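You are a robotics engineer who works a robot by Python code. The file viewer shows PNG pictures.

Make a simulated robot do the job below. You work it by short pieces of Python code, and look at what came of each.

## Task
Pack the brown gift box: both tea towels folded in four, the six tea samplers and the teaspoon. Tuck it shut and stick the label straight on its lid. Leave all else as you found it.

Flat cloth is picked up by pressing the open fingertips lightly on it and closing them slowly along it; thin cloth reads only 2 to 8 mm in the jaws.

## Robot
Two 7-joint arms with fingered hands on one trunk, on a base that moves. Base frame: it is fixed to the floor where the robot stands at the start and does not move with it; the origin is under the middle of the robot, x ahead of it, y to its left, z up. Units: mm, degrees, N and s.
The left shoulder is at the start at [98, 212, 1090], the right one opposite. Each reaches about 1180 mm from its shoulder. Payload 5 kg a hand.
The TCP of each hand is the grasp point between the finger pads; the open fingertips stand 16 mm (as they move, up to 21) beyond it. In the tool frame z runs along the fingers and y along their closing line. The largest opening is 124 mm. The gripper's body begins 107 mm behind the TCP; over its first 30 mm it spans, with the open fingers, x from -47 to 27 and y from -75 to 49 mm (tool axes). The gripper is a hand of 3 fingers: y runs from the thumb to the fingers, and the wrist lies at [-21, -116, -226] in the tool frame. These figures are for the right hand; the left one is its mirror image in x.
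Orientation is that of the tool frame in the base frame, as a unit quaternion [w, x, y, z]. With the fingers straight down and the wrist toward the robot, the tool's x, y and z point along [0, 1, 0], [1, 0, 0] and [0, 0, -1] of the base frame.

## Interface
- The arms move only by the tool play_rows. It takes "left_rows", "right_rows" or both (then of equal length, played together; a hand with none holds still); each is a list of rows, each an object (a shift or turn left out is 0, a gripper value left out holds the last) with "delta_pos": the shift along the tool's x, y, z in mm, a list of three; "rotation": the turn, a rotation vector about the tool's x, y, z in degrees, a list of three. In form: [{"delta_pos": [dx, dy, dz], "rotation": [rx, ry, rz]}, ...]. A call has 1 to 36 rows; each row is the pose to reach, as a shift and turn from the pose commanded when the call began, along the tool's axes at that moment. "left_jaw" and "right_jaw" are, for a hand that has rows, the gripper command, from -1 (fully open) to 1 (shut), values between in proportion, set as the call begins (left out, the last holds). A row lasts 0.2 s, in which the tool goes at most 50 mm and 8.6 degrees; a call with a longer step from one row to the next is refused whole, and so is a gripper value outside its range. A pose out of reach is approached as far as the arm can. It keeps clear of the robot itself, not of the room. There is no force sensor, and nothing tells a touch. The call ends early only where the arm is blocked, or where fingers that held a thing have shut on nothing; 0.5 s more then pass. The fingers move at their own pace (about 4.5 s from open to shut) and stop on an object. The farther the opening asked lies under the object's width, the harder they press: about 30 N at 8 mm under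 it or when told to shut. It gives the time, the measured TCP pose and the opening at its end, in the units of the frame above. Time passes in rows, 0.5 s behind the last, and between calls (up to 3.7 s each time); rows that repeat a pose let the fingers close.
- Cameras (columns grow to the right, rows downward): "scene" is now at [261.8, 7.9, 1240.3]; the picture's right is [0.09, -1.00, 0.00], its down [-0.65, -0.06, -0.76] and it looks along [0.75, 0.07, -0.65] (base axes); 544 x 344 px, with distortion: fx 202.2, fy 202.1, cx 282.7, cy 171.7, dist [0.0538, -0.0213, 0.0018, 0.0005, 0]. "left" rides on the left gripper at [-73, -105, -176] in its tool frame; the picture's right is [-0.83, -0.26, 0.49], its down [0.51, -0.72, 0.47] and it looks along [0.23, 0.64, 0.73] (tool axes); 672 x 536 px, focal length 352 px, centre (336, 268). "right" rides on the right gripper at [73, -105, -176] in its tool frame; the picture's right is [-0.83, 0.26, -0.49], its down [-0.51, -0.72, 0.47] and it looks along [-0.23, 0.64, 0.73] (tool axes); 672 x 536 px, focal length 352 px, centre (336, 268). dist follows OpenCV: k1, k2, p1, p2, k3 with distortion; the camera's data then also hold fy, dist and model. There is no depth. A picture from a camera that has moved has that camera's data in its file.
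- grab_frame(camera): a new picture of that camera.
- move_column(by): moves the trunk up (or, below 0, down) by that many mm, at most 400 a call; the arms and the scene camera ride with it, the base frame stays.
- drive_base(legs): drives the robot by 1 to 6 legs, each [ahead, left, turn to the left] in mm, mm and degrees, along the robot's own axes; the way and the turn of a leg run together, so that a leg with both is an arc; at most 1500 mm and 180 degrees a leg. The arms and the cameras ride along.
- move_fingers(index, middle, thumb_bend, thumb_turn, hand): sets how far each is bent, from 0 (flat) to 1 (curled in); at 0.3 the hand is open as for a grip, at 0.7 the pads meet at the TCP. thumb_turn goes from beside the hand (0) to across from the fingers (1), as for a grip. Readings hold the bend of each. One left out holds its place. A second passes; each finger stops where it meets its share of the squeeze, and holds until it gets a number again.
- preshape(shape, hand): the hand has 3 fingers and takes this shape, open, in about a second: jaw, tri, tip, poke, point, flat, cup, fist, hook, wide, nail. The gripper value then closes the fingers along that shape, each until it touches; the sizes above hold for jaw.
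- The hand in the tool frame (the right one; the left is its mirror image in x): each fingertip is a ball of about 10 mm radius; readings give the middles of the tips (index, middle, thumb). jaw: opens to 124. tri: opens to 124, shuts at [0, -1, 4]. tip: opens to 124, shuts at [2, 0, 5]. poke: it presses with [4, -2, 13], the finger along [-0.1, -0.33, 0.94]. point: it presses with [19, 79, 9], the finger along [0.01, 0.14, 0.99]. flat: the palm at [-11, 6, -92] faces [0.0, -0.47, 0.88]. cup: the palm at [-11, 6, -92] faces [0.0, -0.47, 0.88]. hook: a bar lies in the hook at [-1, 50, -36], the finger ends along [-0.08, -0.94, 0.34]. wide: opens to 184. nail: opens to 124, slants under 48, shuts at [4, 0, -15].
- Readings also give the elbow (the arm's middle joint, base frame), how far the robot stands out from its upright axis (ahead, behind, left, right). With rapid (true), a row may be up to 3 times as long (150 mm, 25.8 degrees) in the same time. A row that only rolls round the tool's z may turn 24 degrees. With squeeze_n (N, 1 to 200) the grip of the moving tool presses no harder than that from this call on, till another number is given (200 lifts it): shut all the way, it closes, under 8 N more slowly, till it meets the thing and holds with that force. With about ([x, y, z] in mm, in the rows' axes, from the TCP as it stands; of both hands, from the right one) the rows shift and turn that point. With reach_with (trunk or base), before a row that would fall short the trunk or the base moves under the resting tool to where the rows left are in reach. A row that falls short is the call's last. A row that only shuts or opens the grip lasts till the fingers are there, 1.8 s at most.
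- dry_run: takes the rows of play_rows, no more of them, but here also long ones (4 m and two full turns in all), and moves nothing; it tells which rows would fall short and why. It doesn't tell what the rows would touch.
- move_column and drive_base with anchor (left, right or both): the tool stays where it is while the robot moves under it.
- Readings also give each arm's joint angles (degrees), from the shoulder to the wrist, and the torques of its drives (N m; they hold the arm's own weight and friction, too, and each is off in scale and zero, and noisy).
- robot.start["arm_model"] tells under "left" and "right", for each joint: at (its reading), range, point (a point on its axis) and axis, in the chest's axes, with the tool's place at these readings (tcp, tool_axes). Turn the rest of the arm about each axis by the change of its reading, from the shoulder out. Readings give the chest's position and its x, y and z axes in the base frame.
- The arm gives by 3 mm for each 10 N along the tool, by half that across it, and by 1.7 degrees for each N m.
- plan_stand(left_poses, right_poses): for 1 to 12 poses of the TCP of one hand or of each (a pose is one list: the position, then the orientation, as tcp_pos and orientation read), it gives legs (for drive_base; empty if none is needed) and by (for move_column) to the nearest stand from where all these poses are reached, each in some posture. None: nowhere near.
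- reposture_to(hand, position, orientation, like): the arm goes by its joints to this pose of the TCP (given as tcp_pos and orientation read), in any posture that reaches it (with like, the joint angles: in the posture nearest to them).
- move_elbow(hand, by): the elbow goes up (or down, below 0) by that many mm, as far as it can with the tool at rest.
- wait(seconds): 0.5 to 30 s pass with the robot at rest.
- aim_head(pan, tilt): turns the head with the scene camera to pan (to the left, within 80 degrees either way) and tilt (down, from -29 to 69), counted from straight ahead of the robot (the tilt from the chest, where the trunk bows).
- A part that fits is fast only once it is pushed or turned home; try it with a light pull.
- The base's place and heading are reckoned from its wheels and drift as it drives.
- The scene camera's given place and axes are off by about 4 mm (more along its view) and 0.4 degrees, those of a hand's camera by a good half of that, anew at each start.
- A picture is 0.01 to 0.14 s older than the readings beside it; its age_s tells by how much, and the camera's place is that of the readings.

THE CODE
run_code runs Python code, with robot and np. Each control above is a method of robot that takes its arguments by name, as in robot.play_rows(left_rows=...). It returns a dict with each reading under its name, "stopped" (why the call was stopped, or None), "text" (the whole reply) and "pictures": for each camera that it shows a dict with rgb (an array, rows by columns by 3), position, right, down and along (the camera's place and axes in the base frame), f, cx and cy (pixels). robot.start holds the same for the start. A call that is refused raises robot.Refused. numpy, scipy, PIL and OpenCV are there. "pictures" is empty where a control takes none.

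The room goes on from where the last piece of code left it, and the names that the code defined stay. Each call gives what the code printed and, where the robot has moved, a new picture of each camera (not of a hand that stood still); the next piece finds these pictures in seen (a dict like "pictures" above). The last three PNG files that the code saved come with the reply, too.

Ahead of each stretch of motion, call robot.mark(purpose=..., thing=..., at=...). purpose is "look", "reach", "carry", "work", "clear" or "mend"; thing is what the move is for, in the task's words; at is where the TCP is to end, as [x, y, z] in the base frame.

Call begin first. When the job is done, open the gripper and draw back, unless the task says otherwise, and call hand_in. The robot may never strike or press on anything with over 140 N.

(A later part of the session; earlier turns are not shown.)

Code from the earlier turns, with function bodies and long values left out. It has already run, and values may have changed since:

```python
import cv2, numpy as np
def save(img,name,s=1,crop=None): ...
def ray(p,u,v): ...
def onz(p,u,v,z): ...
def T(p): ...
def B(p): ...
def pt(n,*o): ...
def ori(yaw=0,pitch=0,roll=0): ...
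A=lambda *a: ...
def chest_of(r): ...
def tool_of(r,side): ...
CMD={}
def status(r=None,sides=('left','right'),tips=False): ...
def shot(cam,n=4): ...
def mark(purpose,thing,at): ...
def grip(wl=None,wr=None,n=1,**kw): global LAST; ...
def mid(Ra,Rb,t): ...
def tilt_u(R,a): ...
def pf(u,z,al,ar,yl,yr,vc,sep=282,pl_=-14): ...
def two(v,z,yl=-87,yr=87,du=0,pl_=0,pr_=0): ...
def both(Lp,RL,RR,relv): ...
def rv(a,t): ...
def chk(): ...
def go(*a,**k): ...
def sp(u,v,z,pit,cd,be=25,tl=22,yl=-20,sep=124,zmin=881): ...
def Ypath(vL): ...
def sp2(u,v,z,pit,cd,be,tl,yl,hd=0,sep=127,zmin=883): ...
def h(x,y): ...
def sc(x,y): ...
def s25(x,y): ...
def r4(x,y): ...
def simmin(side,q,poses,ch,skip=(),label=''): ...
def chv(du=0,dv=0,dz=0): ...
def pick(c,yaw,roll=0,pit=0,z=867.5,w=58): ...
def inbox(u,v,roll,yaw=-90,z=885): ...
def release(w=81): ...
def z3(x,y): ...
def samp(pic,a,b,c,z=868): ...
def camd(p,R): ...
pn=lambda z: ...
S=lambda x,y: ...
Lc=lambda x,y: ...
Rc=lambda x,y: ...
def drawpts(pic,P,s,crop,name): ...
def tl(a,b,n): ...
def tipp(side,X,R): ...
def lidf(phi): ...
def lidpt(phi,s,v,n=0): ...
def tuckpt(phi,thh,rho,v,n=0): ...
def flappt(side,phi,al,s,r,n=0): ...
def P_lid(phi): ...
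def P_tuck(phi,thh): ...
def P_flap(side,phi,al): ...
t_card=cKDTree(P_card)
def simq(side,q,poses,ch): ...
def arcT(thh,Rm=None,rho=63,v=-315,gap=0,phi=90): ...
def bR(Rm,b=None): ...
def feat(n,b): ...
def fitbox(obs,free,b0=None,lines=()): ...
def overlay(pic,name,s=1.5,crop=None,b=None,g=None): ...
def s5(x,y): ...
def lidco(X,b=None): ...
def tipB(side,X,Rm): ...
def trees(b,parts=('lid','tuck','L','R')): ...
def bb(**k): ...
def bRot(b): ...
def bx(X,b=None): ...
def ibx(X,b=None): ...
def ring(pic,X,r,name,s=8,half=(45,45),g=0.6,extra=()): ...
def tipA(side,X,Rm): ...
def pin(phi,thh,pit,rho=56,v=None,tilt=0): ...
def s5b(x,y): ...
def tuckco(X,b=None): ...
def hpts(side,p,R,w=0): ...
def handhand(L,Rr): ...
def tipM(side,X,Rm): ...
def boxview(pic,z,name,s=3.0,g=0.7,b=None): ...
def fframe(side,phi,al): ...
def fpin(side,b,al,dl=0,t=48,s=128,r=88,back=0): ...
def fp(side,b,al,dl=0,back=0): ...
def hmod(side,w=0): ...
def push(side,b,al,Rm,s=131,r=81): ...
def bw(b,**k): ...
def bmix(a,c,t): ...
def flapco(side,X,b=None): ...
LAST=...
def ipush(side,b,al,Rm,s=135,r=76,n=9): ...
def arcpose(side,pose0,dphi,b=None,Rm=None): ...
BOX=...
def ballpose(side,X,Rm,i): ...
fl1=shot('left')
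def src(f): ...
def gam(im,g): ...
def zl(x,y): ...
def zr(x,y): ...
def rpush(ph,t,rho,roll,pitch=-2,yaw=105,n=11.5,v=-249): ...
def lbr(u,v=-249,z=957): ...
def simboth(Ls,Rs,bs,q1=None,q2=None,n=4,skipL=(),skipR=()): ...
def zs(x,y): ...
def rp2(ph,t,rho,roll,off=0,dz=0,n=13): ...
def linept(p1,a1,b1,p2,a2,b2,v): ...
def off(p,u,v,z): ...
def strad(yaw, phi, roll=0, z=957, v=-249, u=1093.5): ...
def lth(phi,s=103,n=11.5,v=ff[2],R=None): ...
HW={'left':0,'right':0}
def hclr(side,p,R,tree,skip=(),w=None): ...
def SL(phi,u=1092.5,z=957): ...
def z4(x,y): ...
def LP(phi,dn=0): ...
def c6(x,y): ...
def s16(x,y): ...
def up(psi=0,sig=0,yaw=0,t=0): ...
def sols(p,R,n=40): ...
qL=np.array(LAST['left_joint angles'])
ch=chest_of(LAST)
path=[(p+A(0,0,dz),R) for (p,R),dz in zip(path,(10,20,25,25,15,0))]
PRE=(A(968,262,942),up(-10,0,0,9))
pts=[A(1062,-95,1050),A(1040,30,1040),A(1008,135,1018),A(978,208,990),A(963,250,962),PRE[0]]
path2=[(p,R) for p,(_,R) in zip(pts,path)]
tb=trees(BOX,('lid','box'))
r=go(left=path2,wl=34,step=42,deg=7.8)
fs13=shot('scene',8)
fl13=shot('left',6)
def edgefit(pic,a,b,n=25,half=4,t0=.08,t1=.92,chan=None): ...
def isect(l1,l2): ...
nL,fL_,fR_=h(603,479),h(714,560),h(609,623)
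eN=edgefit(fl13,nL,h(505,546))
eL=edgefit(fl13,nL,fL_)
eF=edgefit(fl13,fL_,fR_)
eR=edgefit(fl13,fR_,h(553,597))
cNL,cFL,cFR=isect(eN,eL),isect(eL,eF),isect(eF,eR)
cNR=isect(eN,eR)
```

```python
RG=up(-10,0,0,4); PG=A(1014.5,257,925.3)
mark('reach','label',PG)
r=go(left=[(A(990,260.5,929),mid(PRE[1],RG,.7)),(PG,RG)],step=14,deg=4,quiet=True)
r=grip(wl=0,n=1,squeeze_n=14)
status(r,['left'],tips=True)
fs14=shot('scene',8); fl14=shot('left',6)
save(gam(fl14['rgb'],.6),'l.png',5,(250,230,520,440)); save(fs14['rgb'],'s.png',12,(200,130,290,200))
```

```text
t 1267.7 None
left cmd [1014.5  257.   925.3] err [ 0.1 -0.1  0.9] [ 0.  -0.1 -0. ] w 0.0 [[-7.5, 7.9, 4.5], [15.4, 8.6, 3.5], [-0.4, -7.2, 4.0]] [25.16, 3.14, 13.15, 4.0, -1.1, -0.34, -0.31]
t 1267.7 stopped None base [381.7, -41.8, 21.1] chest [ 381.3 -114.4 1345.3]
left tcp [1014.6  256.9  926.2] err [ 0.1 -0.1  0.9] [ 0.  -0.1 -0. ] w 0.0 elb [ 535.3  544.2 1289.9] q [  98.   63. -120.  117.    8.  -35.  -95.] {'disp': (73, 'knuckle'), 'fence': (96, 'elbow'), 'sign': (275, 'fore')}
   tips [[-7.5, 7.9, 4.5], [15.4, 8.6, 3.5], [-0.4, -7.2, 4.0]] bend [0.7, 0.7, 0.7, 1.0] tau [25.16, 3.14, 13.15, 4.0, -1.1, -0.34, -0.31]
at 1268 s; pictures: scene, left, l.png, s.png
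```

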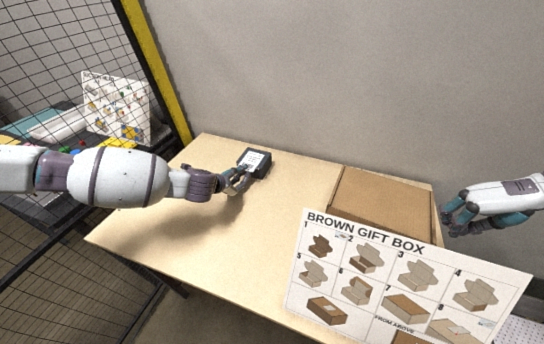

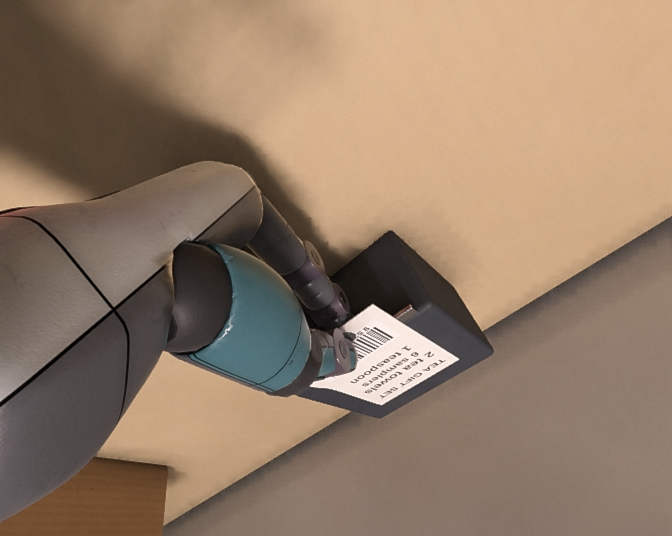

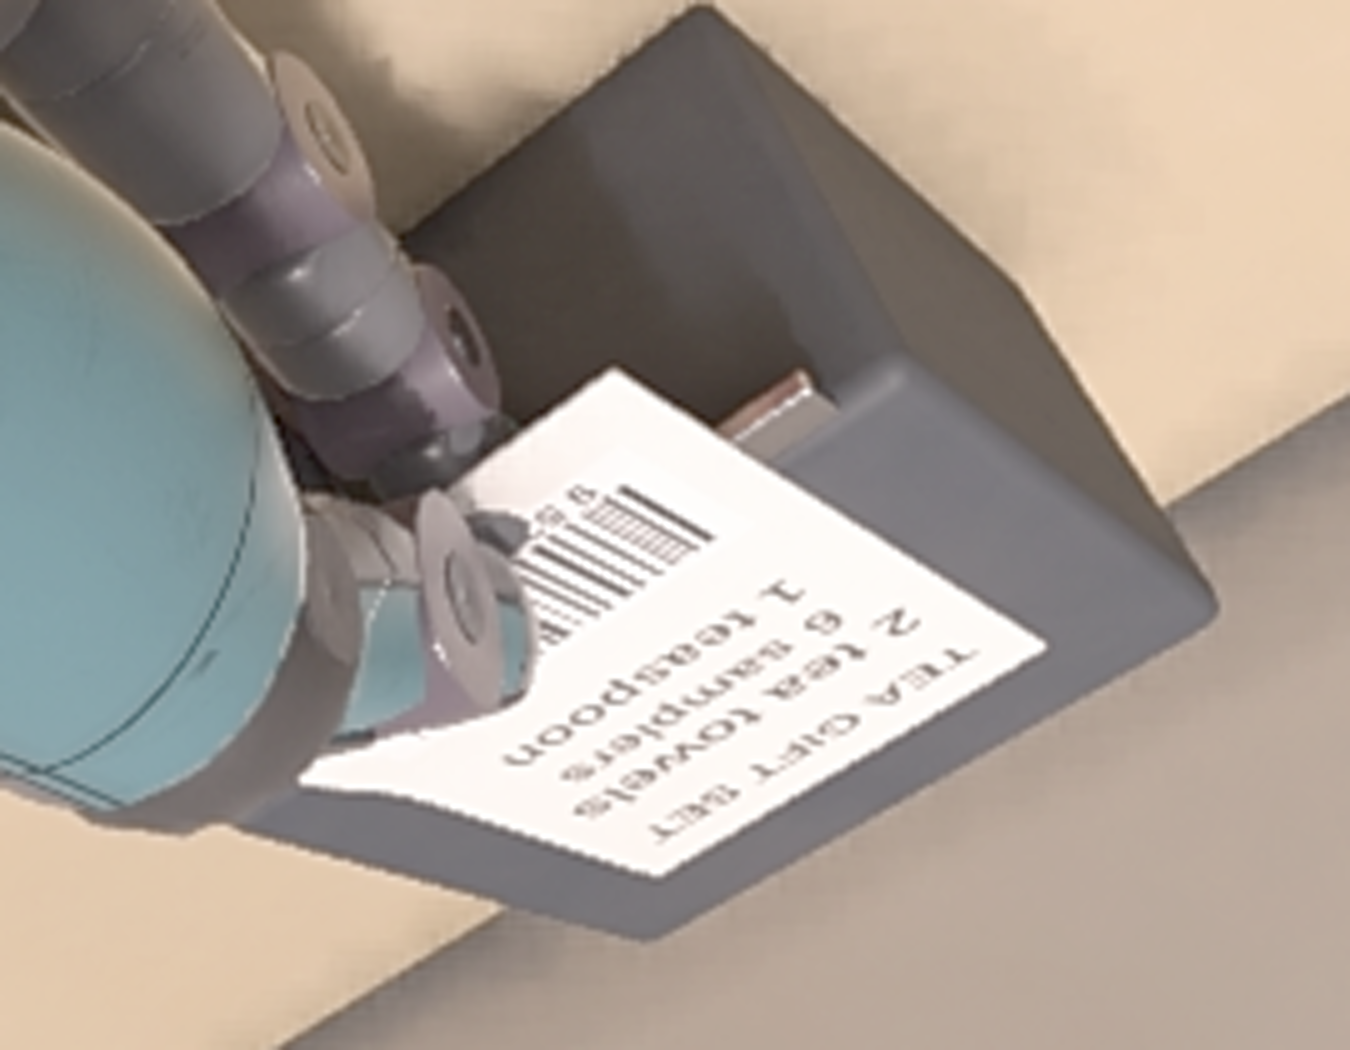

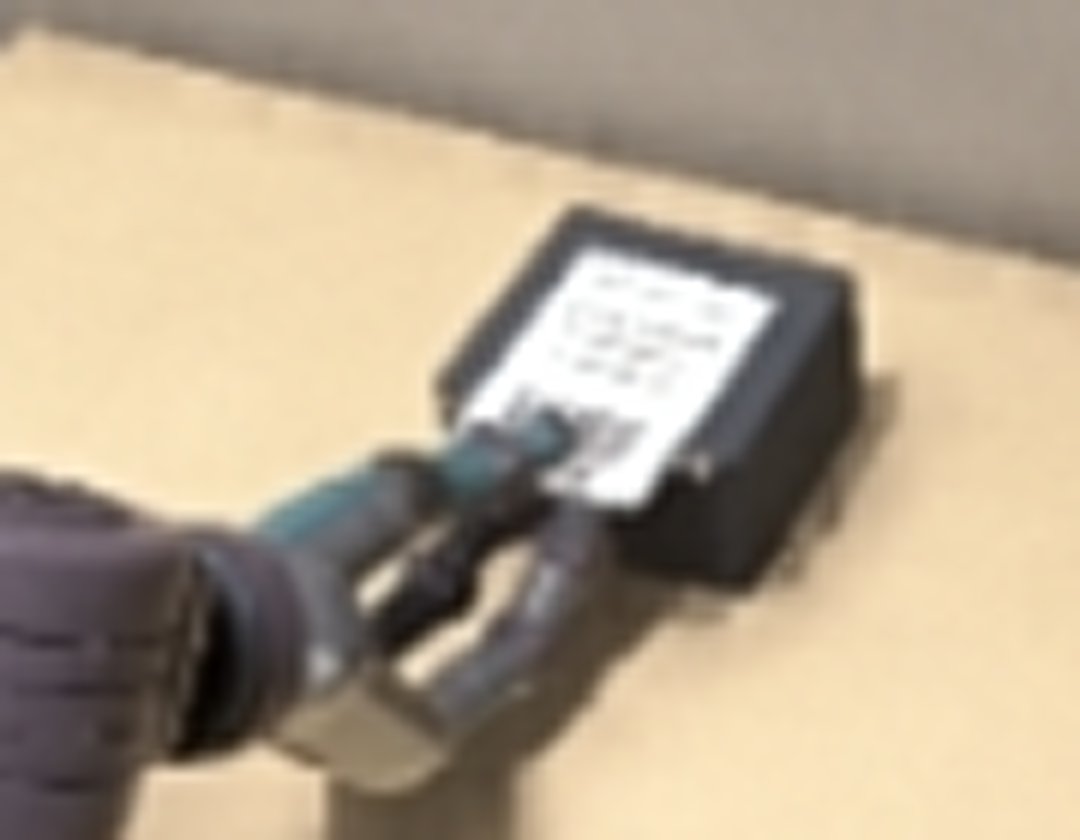

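```python
bar=T(onz(fl14,250+805/5,230+385/5,923)); print('bar',bar)
g0=CMD['left'][0]+CMD['left'][1]@A(0,0,4)
tipsL=[np.array(t) for t in LAST['left_fingertips']]
def peel(du,dz,sig):
    R=up(-10,sig,0,4); return g0+A(du,0,dz)-R@A(0,0,4),R
PP_=[peel(1.5,7,13),peel(6,18,26),peel(19,40,35),peel(35,65,40),peel(50,88,42),peel(54,112,40),peel(50,135,36)]
for p,R in PP_[:3]:
    c=p+R@tipsL[0]; print(np.round(c,1),round(np.hypot(max(bar[0]-c[0],0),max(c[2]-924.5,921-c[2],0)),1))
q=simmin('left',LAST['left_joint angles'],PP_,chest_of(LAST),skip=('disp',))
mark('work','label',PP_[-1][0])
r=go(left=PP_,step=9,deg=5)
status(r,['left'],tips=True)
fs15=shot('scene',8); fl15=shot('left',6)
save(gam(fl15['rgb'],.7),'l.png',1.5); save(fs15['rgb'],'s.png',9,(190,90,310,200))
```

```text
bar [1031.6  304.8  923. ]
[1019.4  263.7  924. ] 12.2
[1022.1  263.7  935.4] 14.4
[1033.9  263.7  957.8] 33.3
 [1016  257  933] err 0 q [ 113   59 -131  116   38  -34 -110] elb [ 569  532 1353] {'table': (34, 'knuckle')}
 [1021  257  945] err 0 q [ 125   52 -140  112   70  -34 -129] elb [ 609  504 1419] {}
 [1034  257  968] err 0 q [ 129   47 -140  106   93  -40 -144] elb [ 631  482 1449] {}
 [1051  257  993] err 0 q [ 129   45 -138  102  104  -47 -152] elb [ 643  471 1460] {}
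 [1066  257 1016] err 0 q [ 130   44 -136   98  109  -51 -155] elb [ 650  463 1467] {}
 [1070  257 1040] err 0 q [ 132   45 -135  100  108  -51 -154] elb [ 640  466 1477] {}
 [1065  257 1063] err 0 q [ 135   47 -136  103  104  -49 -151] elb [ 622  476 1487] {}
t 1272.1 stopped None base [381.6, -41.9, 21.1] chest [ 381.2 -114.4 1344.9]
left tcp [1065.3  257.6 1063. ] err [-0.1  0.6  0.4] [ 0.1 -0.1  0. ] w 0.0 elb [ 607.7  504.  1417.2] q [ 123.   53. -119.  103.   95.  -59. -149.] {'fence': (136, 'elbow'), 'disp': (142, 'knuckle'), 'wall': (233, 'thumb')}
t 1272.1 stopped None base [381.6, -41.9, 21.1] chest [ 381.2 -114.4 1344.9]
left tcp [1065.3  257.6 1063. ] err [-0.1  0.6  0.4] [ 0.1 -0.1  0. ] w 0.0 elb [ 607.7  504.  1417.2] q [ 123.   53. -119.  103.   95.  -59. -149.] {'fence': (136, 'elbow'), 'disp': (142, 'knuckle'), 'wall': (233, 'thumb')}
   tips [[-7.5, 6.5, 4.3], [15.8, 9.5, 5.1], [0.1, -7.3, 4.7]] bend [0.7, 0.7, 0.7, 1.0] tau [33.06, -6.55, 17.03, -3.15, -0.49, -0.06, -0.21]
at 1272 s; pictures: scene, left, l.png, s.png
```

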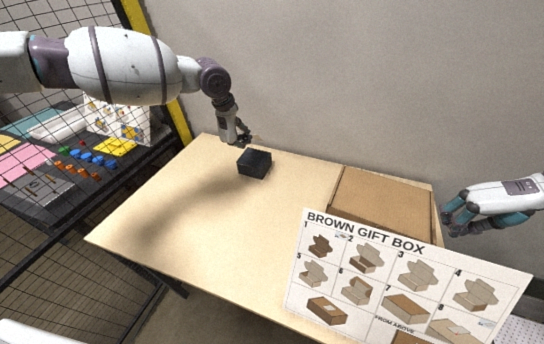

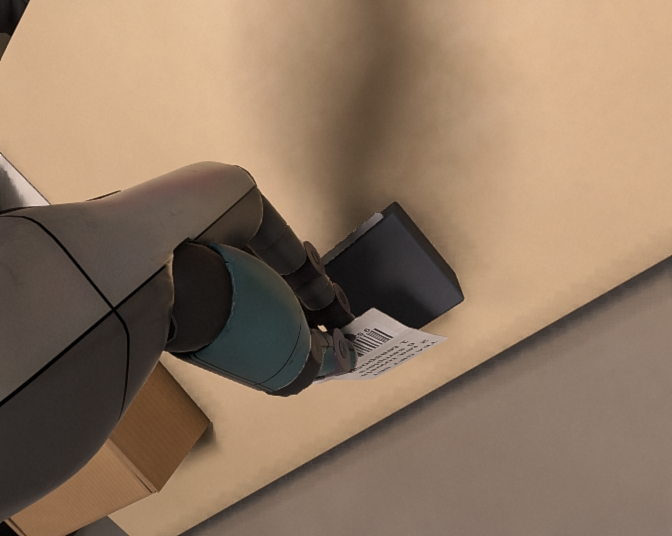

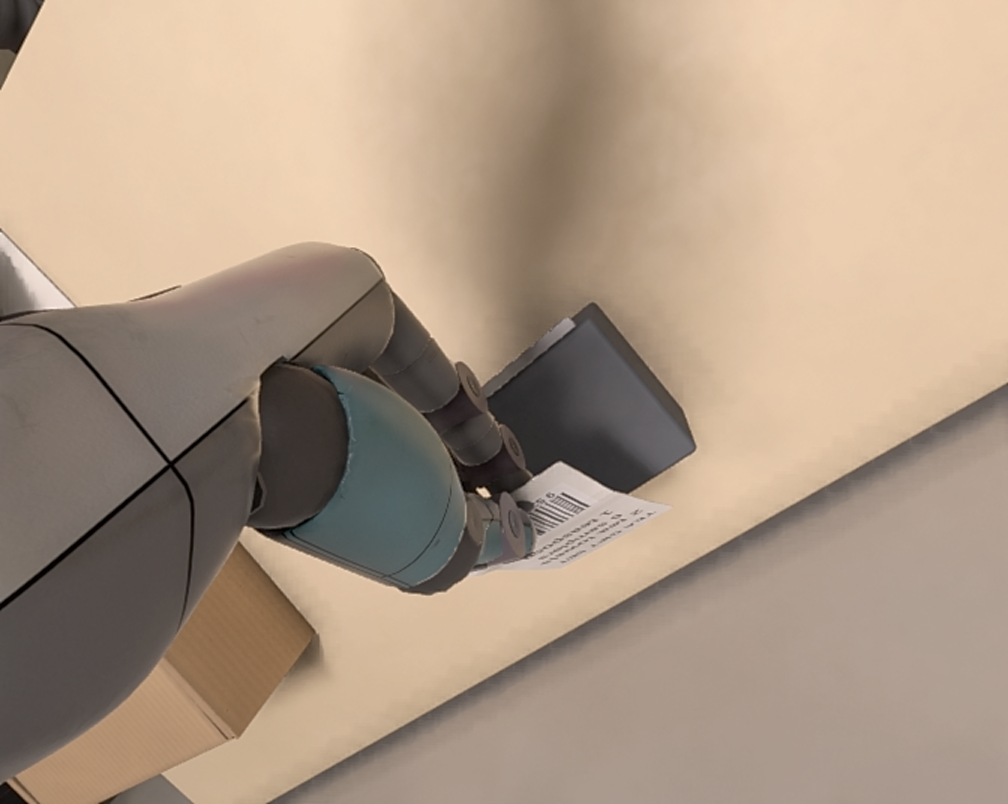

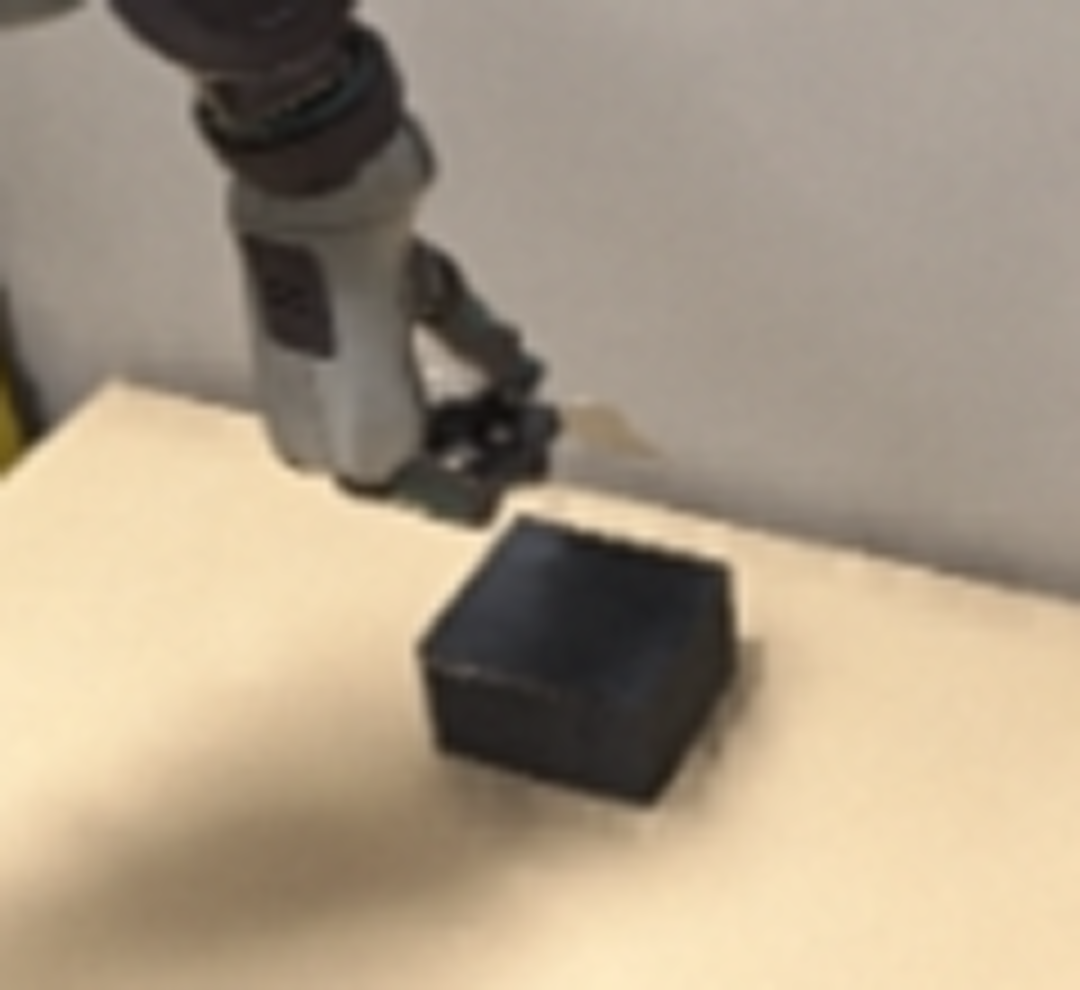

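```python
save(gam(fl15['rgb'],.6),'l.png',8,(290,285,460,400))
im=fs15['rgb'][115:165,225:280].astype(float); im=np.clip((im-90)/(200-90),0,1)*255; save(im.astype(np.uint8),'s.png',18)
```

```text
at 1272 s; pictures: l.png, s.png
```

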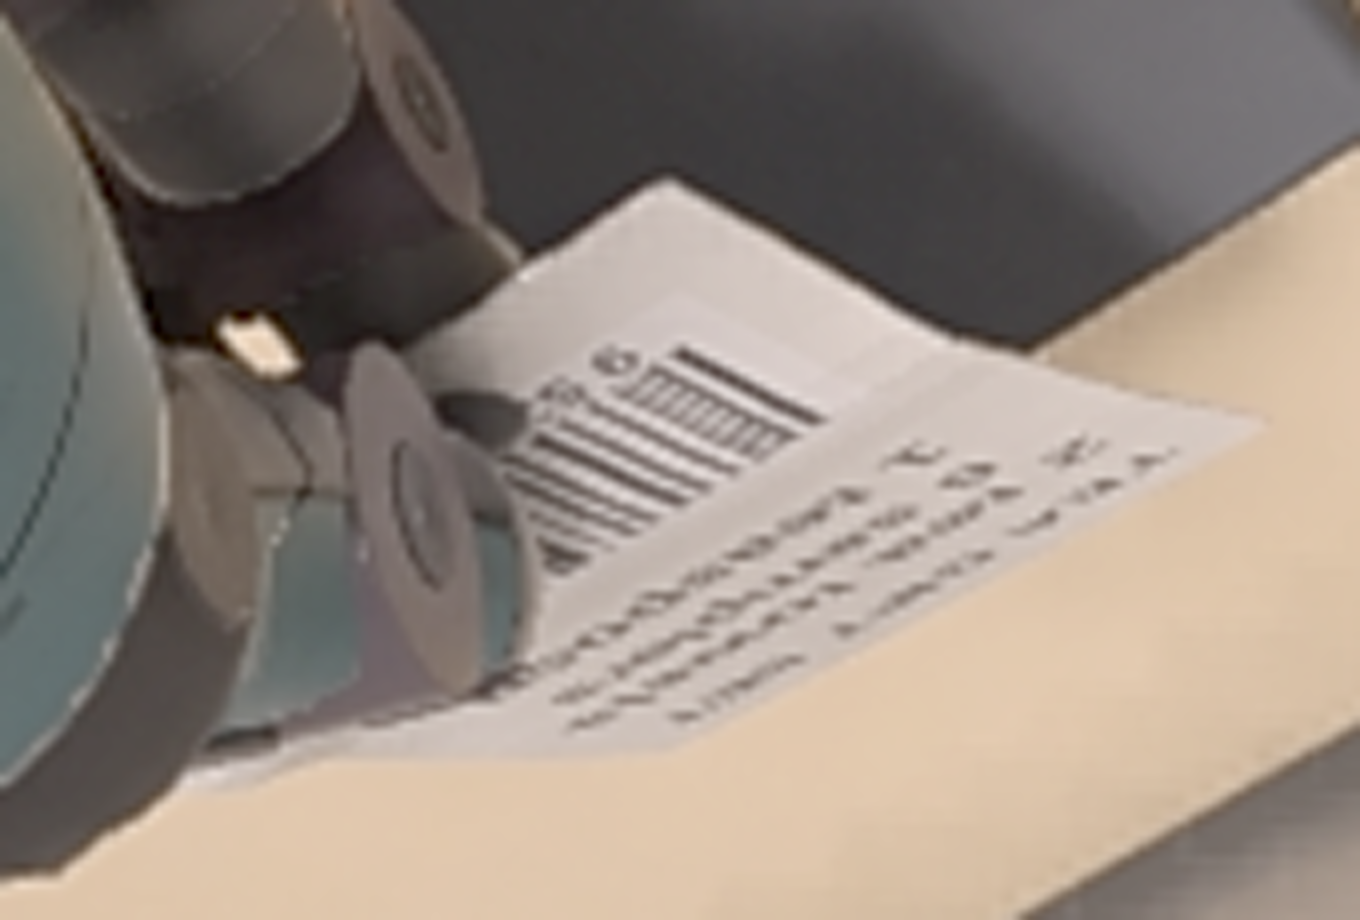

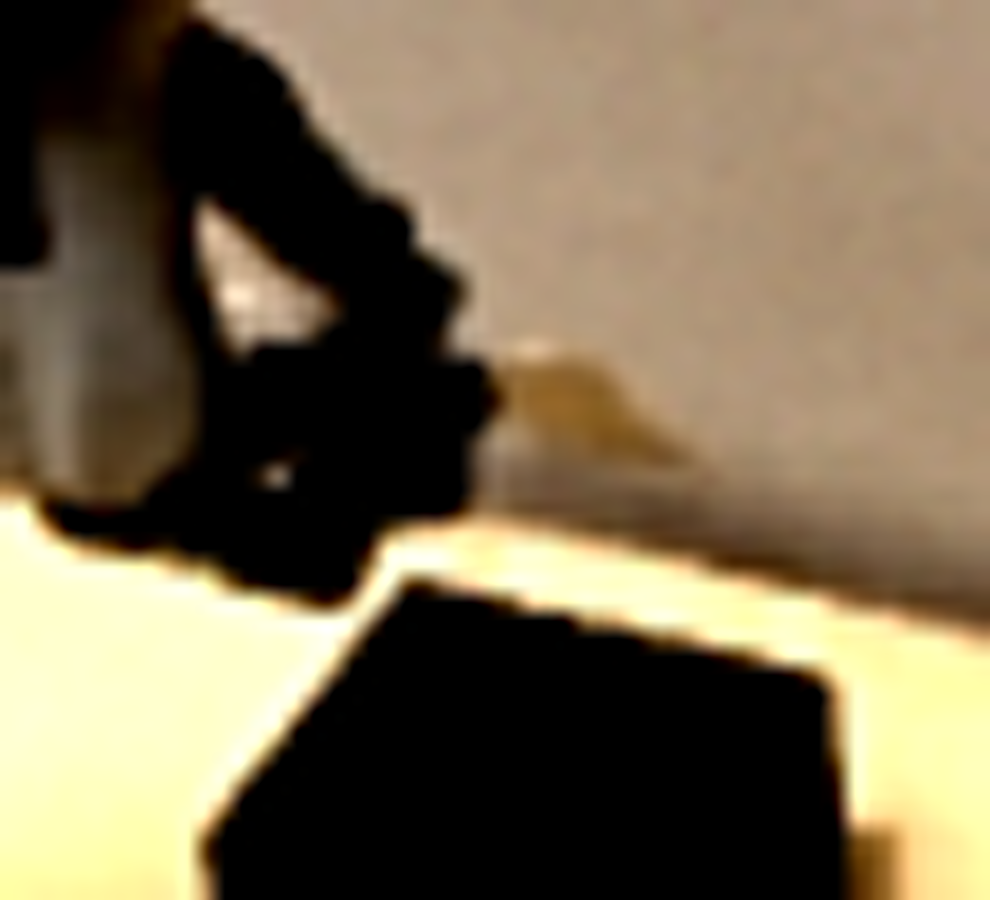

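```python
def z8(x,y): return (290+x/8-.5,285+y/8-.5)
FR=pt('farR',(fl15,*z8(668,750)),(fs15,225+705/18-.5,115+470/18-.5))
p,R=tool_of(LAST,'left'); print('tcp',p)
def rayT(pic,x,y):
    o,d=ray(pic,x,y); o=T(o); d=T(d); return o,d/np.linalg.norm(d)
o,dFL=rayT(fl15,*z8(1272,420)); _,dFR=rayT(fl15,*z8(668,750)); _,dNL=rayT(fl15,*z8(668,178)); _,dK=rayT(fl15,*z8(955,338))
# near-left corner as at the pinch
p14,R14=CMD14=(A(1014.6,256.9,926.2),RG); NL0=p+R@(RG.T@(A(1005.7,293.9,924.3)-p14)); NLp=o+dNL*((NL0-o)@dNL); print('NL',NL0,NLp)
for L_ in (110,112,114):
    from scipy.optimize import brentq
    t=brentq(lambda t:np.linalg.norm(o+dFL*t-NLp)-L_,(NLp-o)@dFL,500); FLp=o+dFL*t
    c=(FLp-o)@dFR; hh=np.sqrt(max(76.2**2-(np.linalg.norm(FLp-o)**2-c*c),0))
    print(L_,np.round(FLp,1),np.round(o+dFR*(c-hh),1),np.round(o+dFR*(c+hh),1))
```

```text
farR [1133.6  221.8  993.1] [5.0, 5.0]
tcp [1065.3  257.6 1063. ]
NL [1057.   294.6 1066.8] [1058.7  293.9 1067.5]
110 [1135.4  295.8  988.7] [1105.1  251.8 1042.9] [1133.9  219.9  982.4]
112 [1136.4  295.4  986.8] [1106.2  250.5 1040.5] [1134.4  219.4  981.4]
114 [1137.3  294.9  984.9] [1107.4  249.2 1038. ] [1134.8  218.9  980.5]
at 1272 s; pictures: none, as the robot has not moved
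```

```python
HW['left']=0
BY=-5.7
def lab(u,v,z,sig,dyaw=0): return bx(A(u,v,z)),up(-10,sig,BY+dyaw,4)
HOV=lab(960,-258,1064,27,1)
Ls=[(A(1050,170,1085),up(-10,34,-1,4)),(A(1020,0,1098),up(-10,31,-2.5,4)),(A(995,-170,1088),up(-10,28,-4,4)),HOV]
Rrd=bR(ori(96,6,0)); RDY=(bx(A(1072,-345,1030)),Rrd)
p0,Rr0=CMD['right']
Rs=[(p0+(RDY[0]-p0)*t+A(0,-20*np.sin(np.pi*t),0),mid(Rr0,Rrd,t)) for t in (.25,.55,.85,1)]
bq=bb(phi=-1,th=88)
q1,q2=simboth(Ls+[lab(945,-258,1005,27)],Rs+[(bx(A(1025,-258,990)),Rrd)],[bq]*5)
def campose(side,p,R):
    sg=1 if side=='right' else -1
    return dict(position=B(p+R@A(73*sg,-105,-176)),right=B(R@A(-.83,.26*sg,-.49*sg)),down=B(R@A(-.51*sg,-.72,.47)),along=B(R@A(-.23*sg,.64,.73)),f=352,cx=336,cy=268)
cp=campose('right',*RDY)
def pj(cp,X):
    d=B(X)-cp['position']; return np.round([cp['cx']+cp['f']*(d@cp['right'])/(d@cp['along']),cp['cy']+cp['f']*(d@cp['down'])/(d@cp['along'])])
print([pj(cp,bx(A(*x))) for x in ((1040,-220,995),(1040,-296,995),(950,-296,1070),(1081,-110,974),(884,-110,974),(884,-388,974),(1081,-388,974))])
go(left=Ls,right=Rs,dry=True);
```

```text
0 [1050  170 1085] [ 932 -388 1062] [ 125   48 -118  110   91  -58 -137] [ 95  84 -87 113 123 -62 -65] {'rbox': (72, 'tip')}
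1 [1020    0 1098] [ 995 -386 1049] [ 125   34 -115  117   83  -57 -115] [ 95  77 -87 104 125 -63 -68] {'rbox': (59, 'mtip')}
2 [ 995 -170 1088] [1059 -367 1036] [ 123   15 -112  115   77  -59  -96] [ 95  70 -87  94 125 -63 -69] {'rbox': (45, 'mtip')}
3 [ 988 -257 1064] [1091 -354 1030] [ 120    5 -111  109   74  -60  -91] [ 95  66 -87  89 126 -63 -70] {'lbox': (67, 'tip'), 'lcard': (68, 'palm'), 'lsign': (68, 'palm'), 'rbox': (38, 'mtip')}
4 [ 973 -256 1005] [1052 -263  990] [ 116    4 -115  110   67  -58  -87] [ 93  63 -90  98 120 -53 -61] {'lbox': (9, 'tip'), 'lcard': (44, 'palm'), 'lsign': (42, 'palm'), 'rbox': (-1, 'mtip'), 'hands': (43, 'ttip', 'dip')}
[array([330., 234.]), array([299., 288.]), array([230., 134.]), array([377., 215.]), array([238., 109.]), array([-20., 254.]), array([284., 438.])]
15 rows: every row is in reach
at 1272 s; pictures: scene
```

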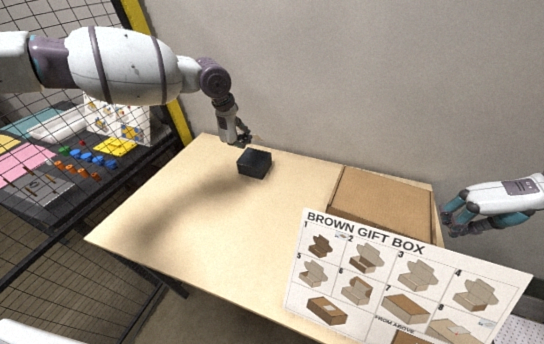

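```python
mark('carry','label',HOV[0])
r=go(left=Ls,right=Rs,step=32,deg=6)
status(r,tips=True)
fs16=shot('scene',8); fl16=shot('left',6); fr16=shot('right',6)
save(gam(fl16['rgb'],.7),'l.png',1.5); save(gam(fr16['rgb'],.6),'r.png',3,(130,70,470,400)); save(gam(fs16['rgb'],.7),'s.png',8,(320,140,470,250))
```

```text
t 1276.3 stopped None base [381.6, -41.8, 21.1] chest [ 381.6 -113.9 1343.9]
left tcp [ 986.5 -257.3 1064.6] err [-1.2 -0.3  0.6] [-0.3 -0.3 -0. ] w 0.0 elb [ 826.3  179.8 1447.9] q [ 121.    5. -111.  110.   74.  -60.  -90.] {'sign': (67, 'palm'), 'box': (81, 'knuckle'), 'wall': (324, 'thumb')}
right tcp [1090.7 -354.1 1030.4] err [-0.2  0.3  0.4] [0.  0.2 0.1] w 0.0 elb [ 727.1 -699.  1304.9] q [ 97.  66. -90.  89. 127. -63. -71.] {'box': (112, 'knuckle'), 'wall': (128, 'fore'), 'sign': (182, 'fore')}
t 1276.3 stopped None base [381.6, -41.8, 21.1] chest [ 381.6 -113.9 1343.9]
left tcp [ 986.5 -257.3 1064.6] err [-1.2 -0.3  0.6] [-0.3 -0.3 -0. ] w 0.0 elb [ 826.3  179.8 1447.9] q [ 121.    5. -111.  110.   74.  -60.  -90.] {'sign': (67, 'palm'), 'box': (81, 'knuckle'), 'wall': (324, 'thumb')}
   tips [[-7.5, 6.5, 4.3], [15.8, 9.5, 5.1], [0.1, -7.3, 4.7]] bend [0.7, 0.7, 0.7, 1.0] tau [34.79, 4.14, 15.74, -3.44, -1.03, -0.5, -0.24]
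right tcp [1090.7 -354.1 1030.4] err [-0.2  0.3  0.4] [0.  0.2 0.1] w 0.0 elb [ 727.1 -699.  1304.9] q [ 97.  66. -90.  89. 127. -63. -71.] {'box': (112, 'knuckle'), 'wall': (128, 'fore'), 'sign': (182, 'fore')}
   tips [[8.8, 5.9, 5.9], [-15.1, 5.5, 3.8], [-0.6, -9.1, 3.1]] bend [0.7, 0.71, 0.71, 1.0] tau [30.85, 5.43, 18.47, -0.11, 1.44, -0.19, 0.2]
at 1276 s; pictures: scene, right, left, l.png, r.png, s.png
```

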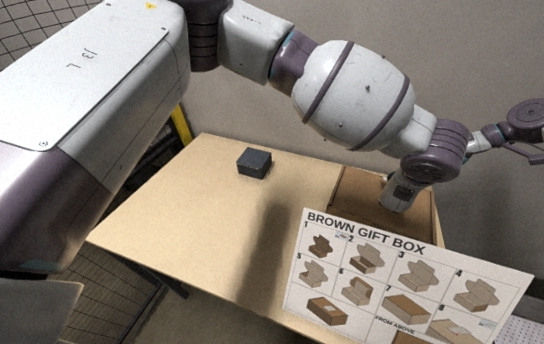

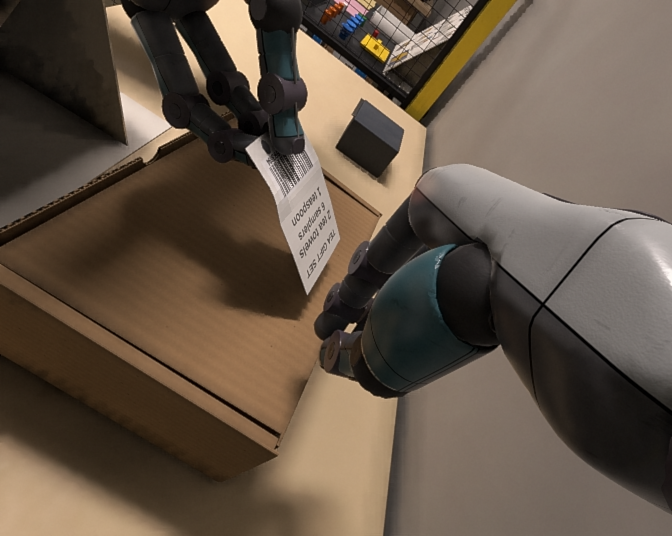

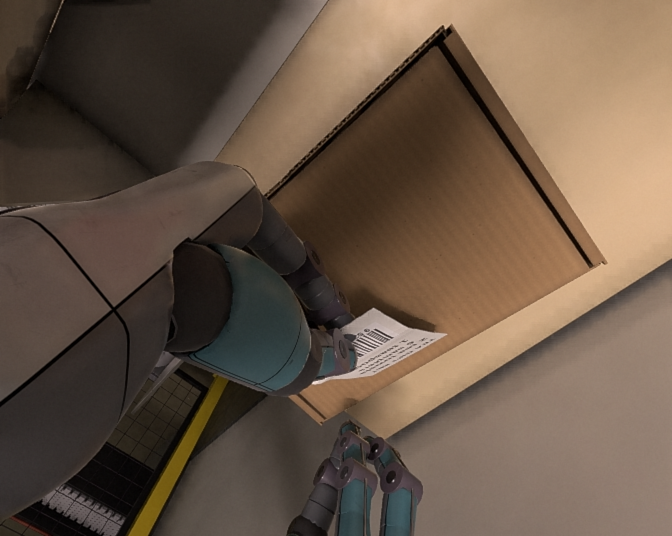

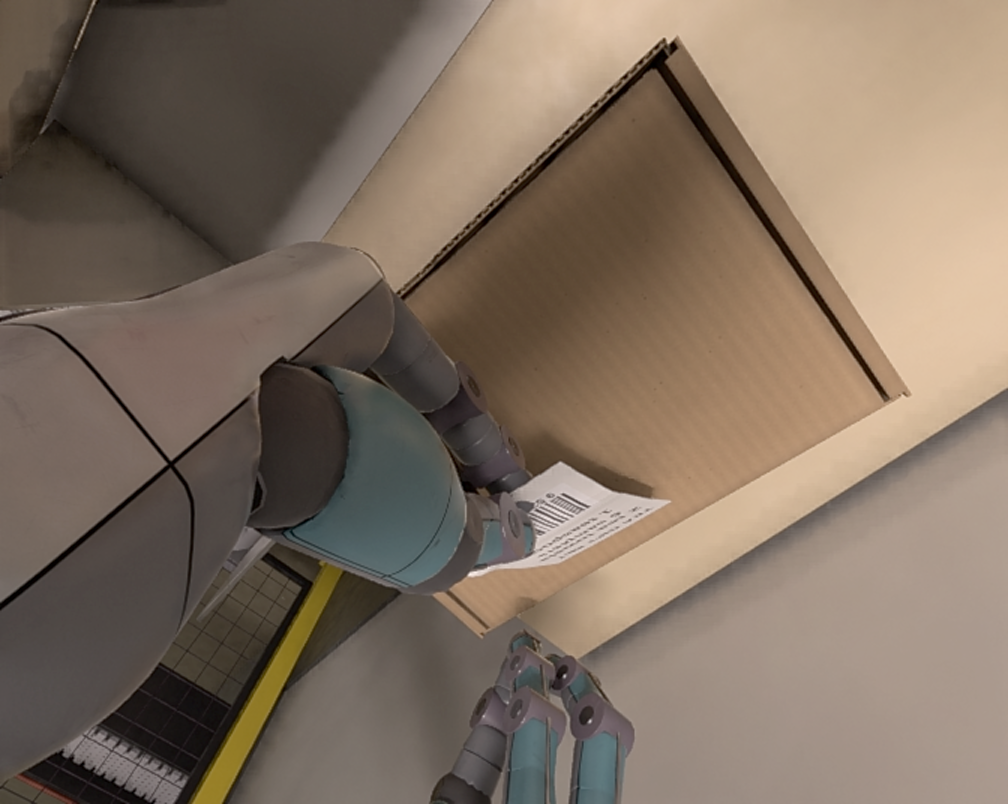

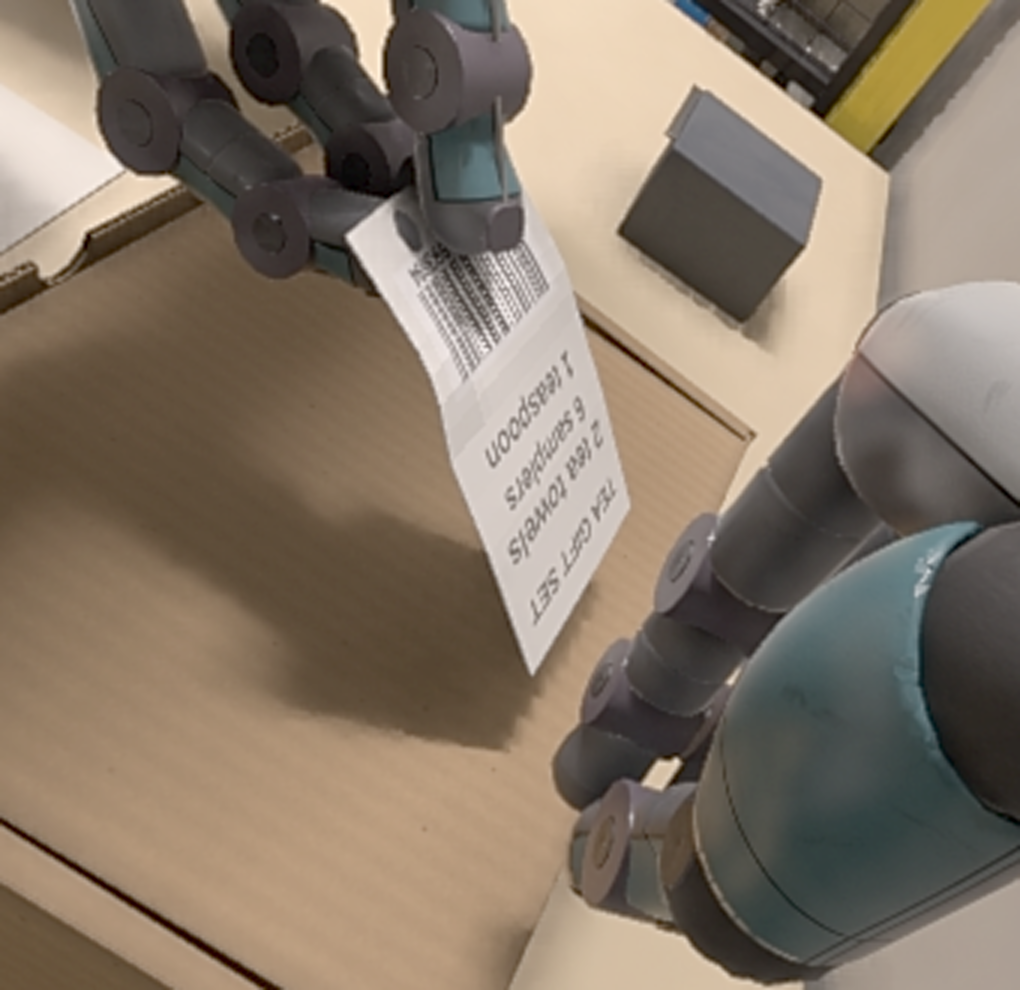

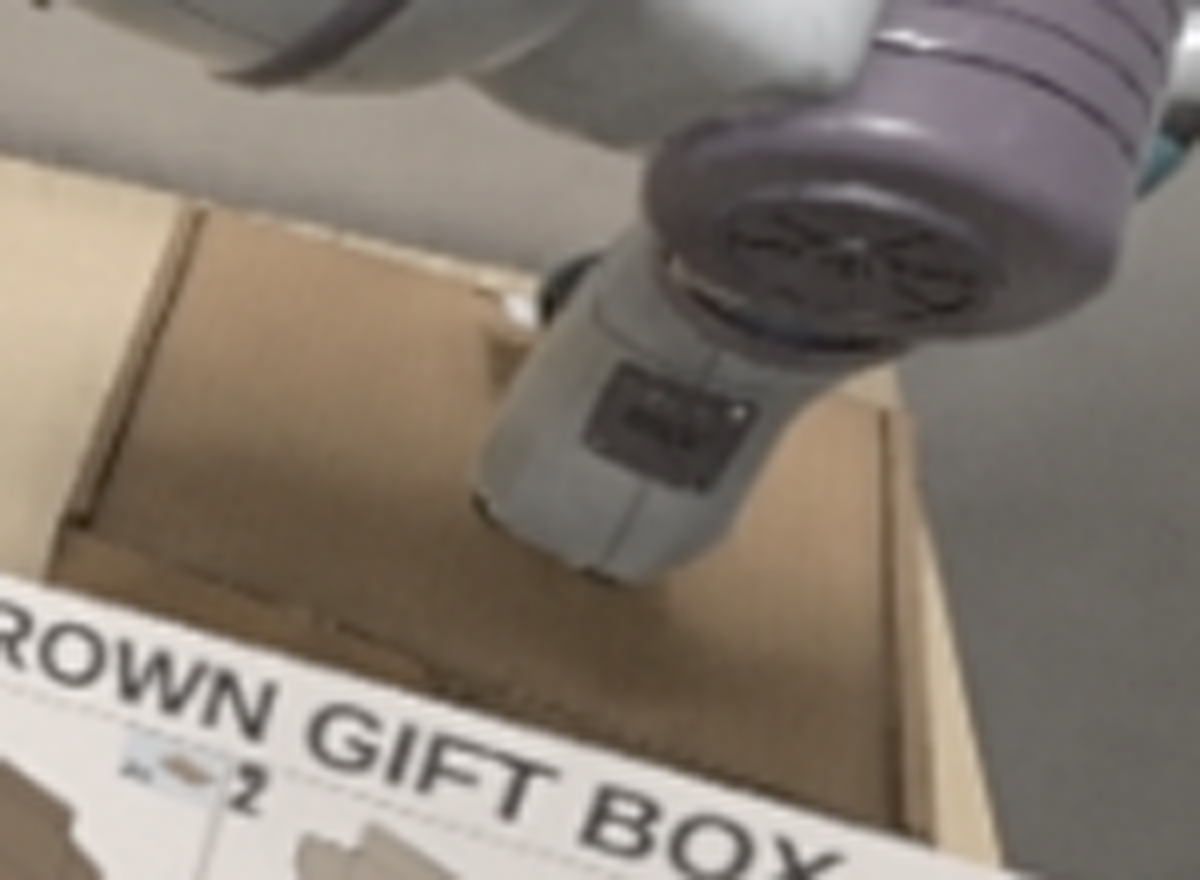

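```python
save(gam(fl16['rgb'],.6),'l.png',7,(280,285,470,435)); save(gam(fr16['rgb'],.5),'r.png',6,(200,300,400,490))
lum=lambda g:g.mean(2)
def ang(pic,a,b,z,**k):
    m,u,P=edgefit(pic,a,b,chan=lum,**k); t=(P-m)@u; X=[T(onz(pic,*(m+u*s),z)) for s in (t.min(),t.max())]; d=X[1]-X[0]
    return round(((np.degrees(np.arctan2(d[1],d[0]))+45)%90)-45,2),np.round(ibx(X[0]),1),np.round(ibx(X[1]),1)
print('L left wall',ang(fl16,h(679,38),h(909,393),974,half=3))
print('L hinge',ang(fl16,h(885,403),h(672,523),974,half=3))
print('L front',ang(fl16,h(665,40),h(400,292),974,half=3))
print('R right wall',ang(fr16,(2,283),(276,456),974,half=3))
print('R hinge',ang(fr16,(279,440),(316,358),974,half=3))
for pic,c in ((fl16,h(909,393)),(fr16,(381.5,214.5)),(fl16,h(482,636)),(fr16,(277,456))): print(ibx(T(onz(pic,*c,974))))
```

```text
L left wall (np.float64(-5.91), array([886.1, -95.1, 974. ]), array([1054.7,  -96.4,  974. ]))
L hinge (np.float64(-6.4), array([1073.3, -117. ,  974. ]), array([1071.6, -222.6,  974. ]))
L front (np.float64(-5.95), array([ 868.3, -109.7,  974. ]), array([ 867.3, -228.7,  974. ]))
R right wall (np.float64(-6.54), array([ 912.4, -397.9,  974. ]), array([1064. , -400.7,  974. ]))
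R hinge (np.float64(-6.24), array([1079.3, -386.5,  974. ]), array([1079.9, -339.1,  974. ]))
[1074.4  -96.9  974. ]
[1085. -102.  974.]
[1070.5 -389.2  974. ]
[1080.7 -401.6  974. ]
at 1276 s; pictures: l.png, r.png
```

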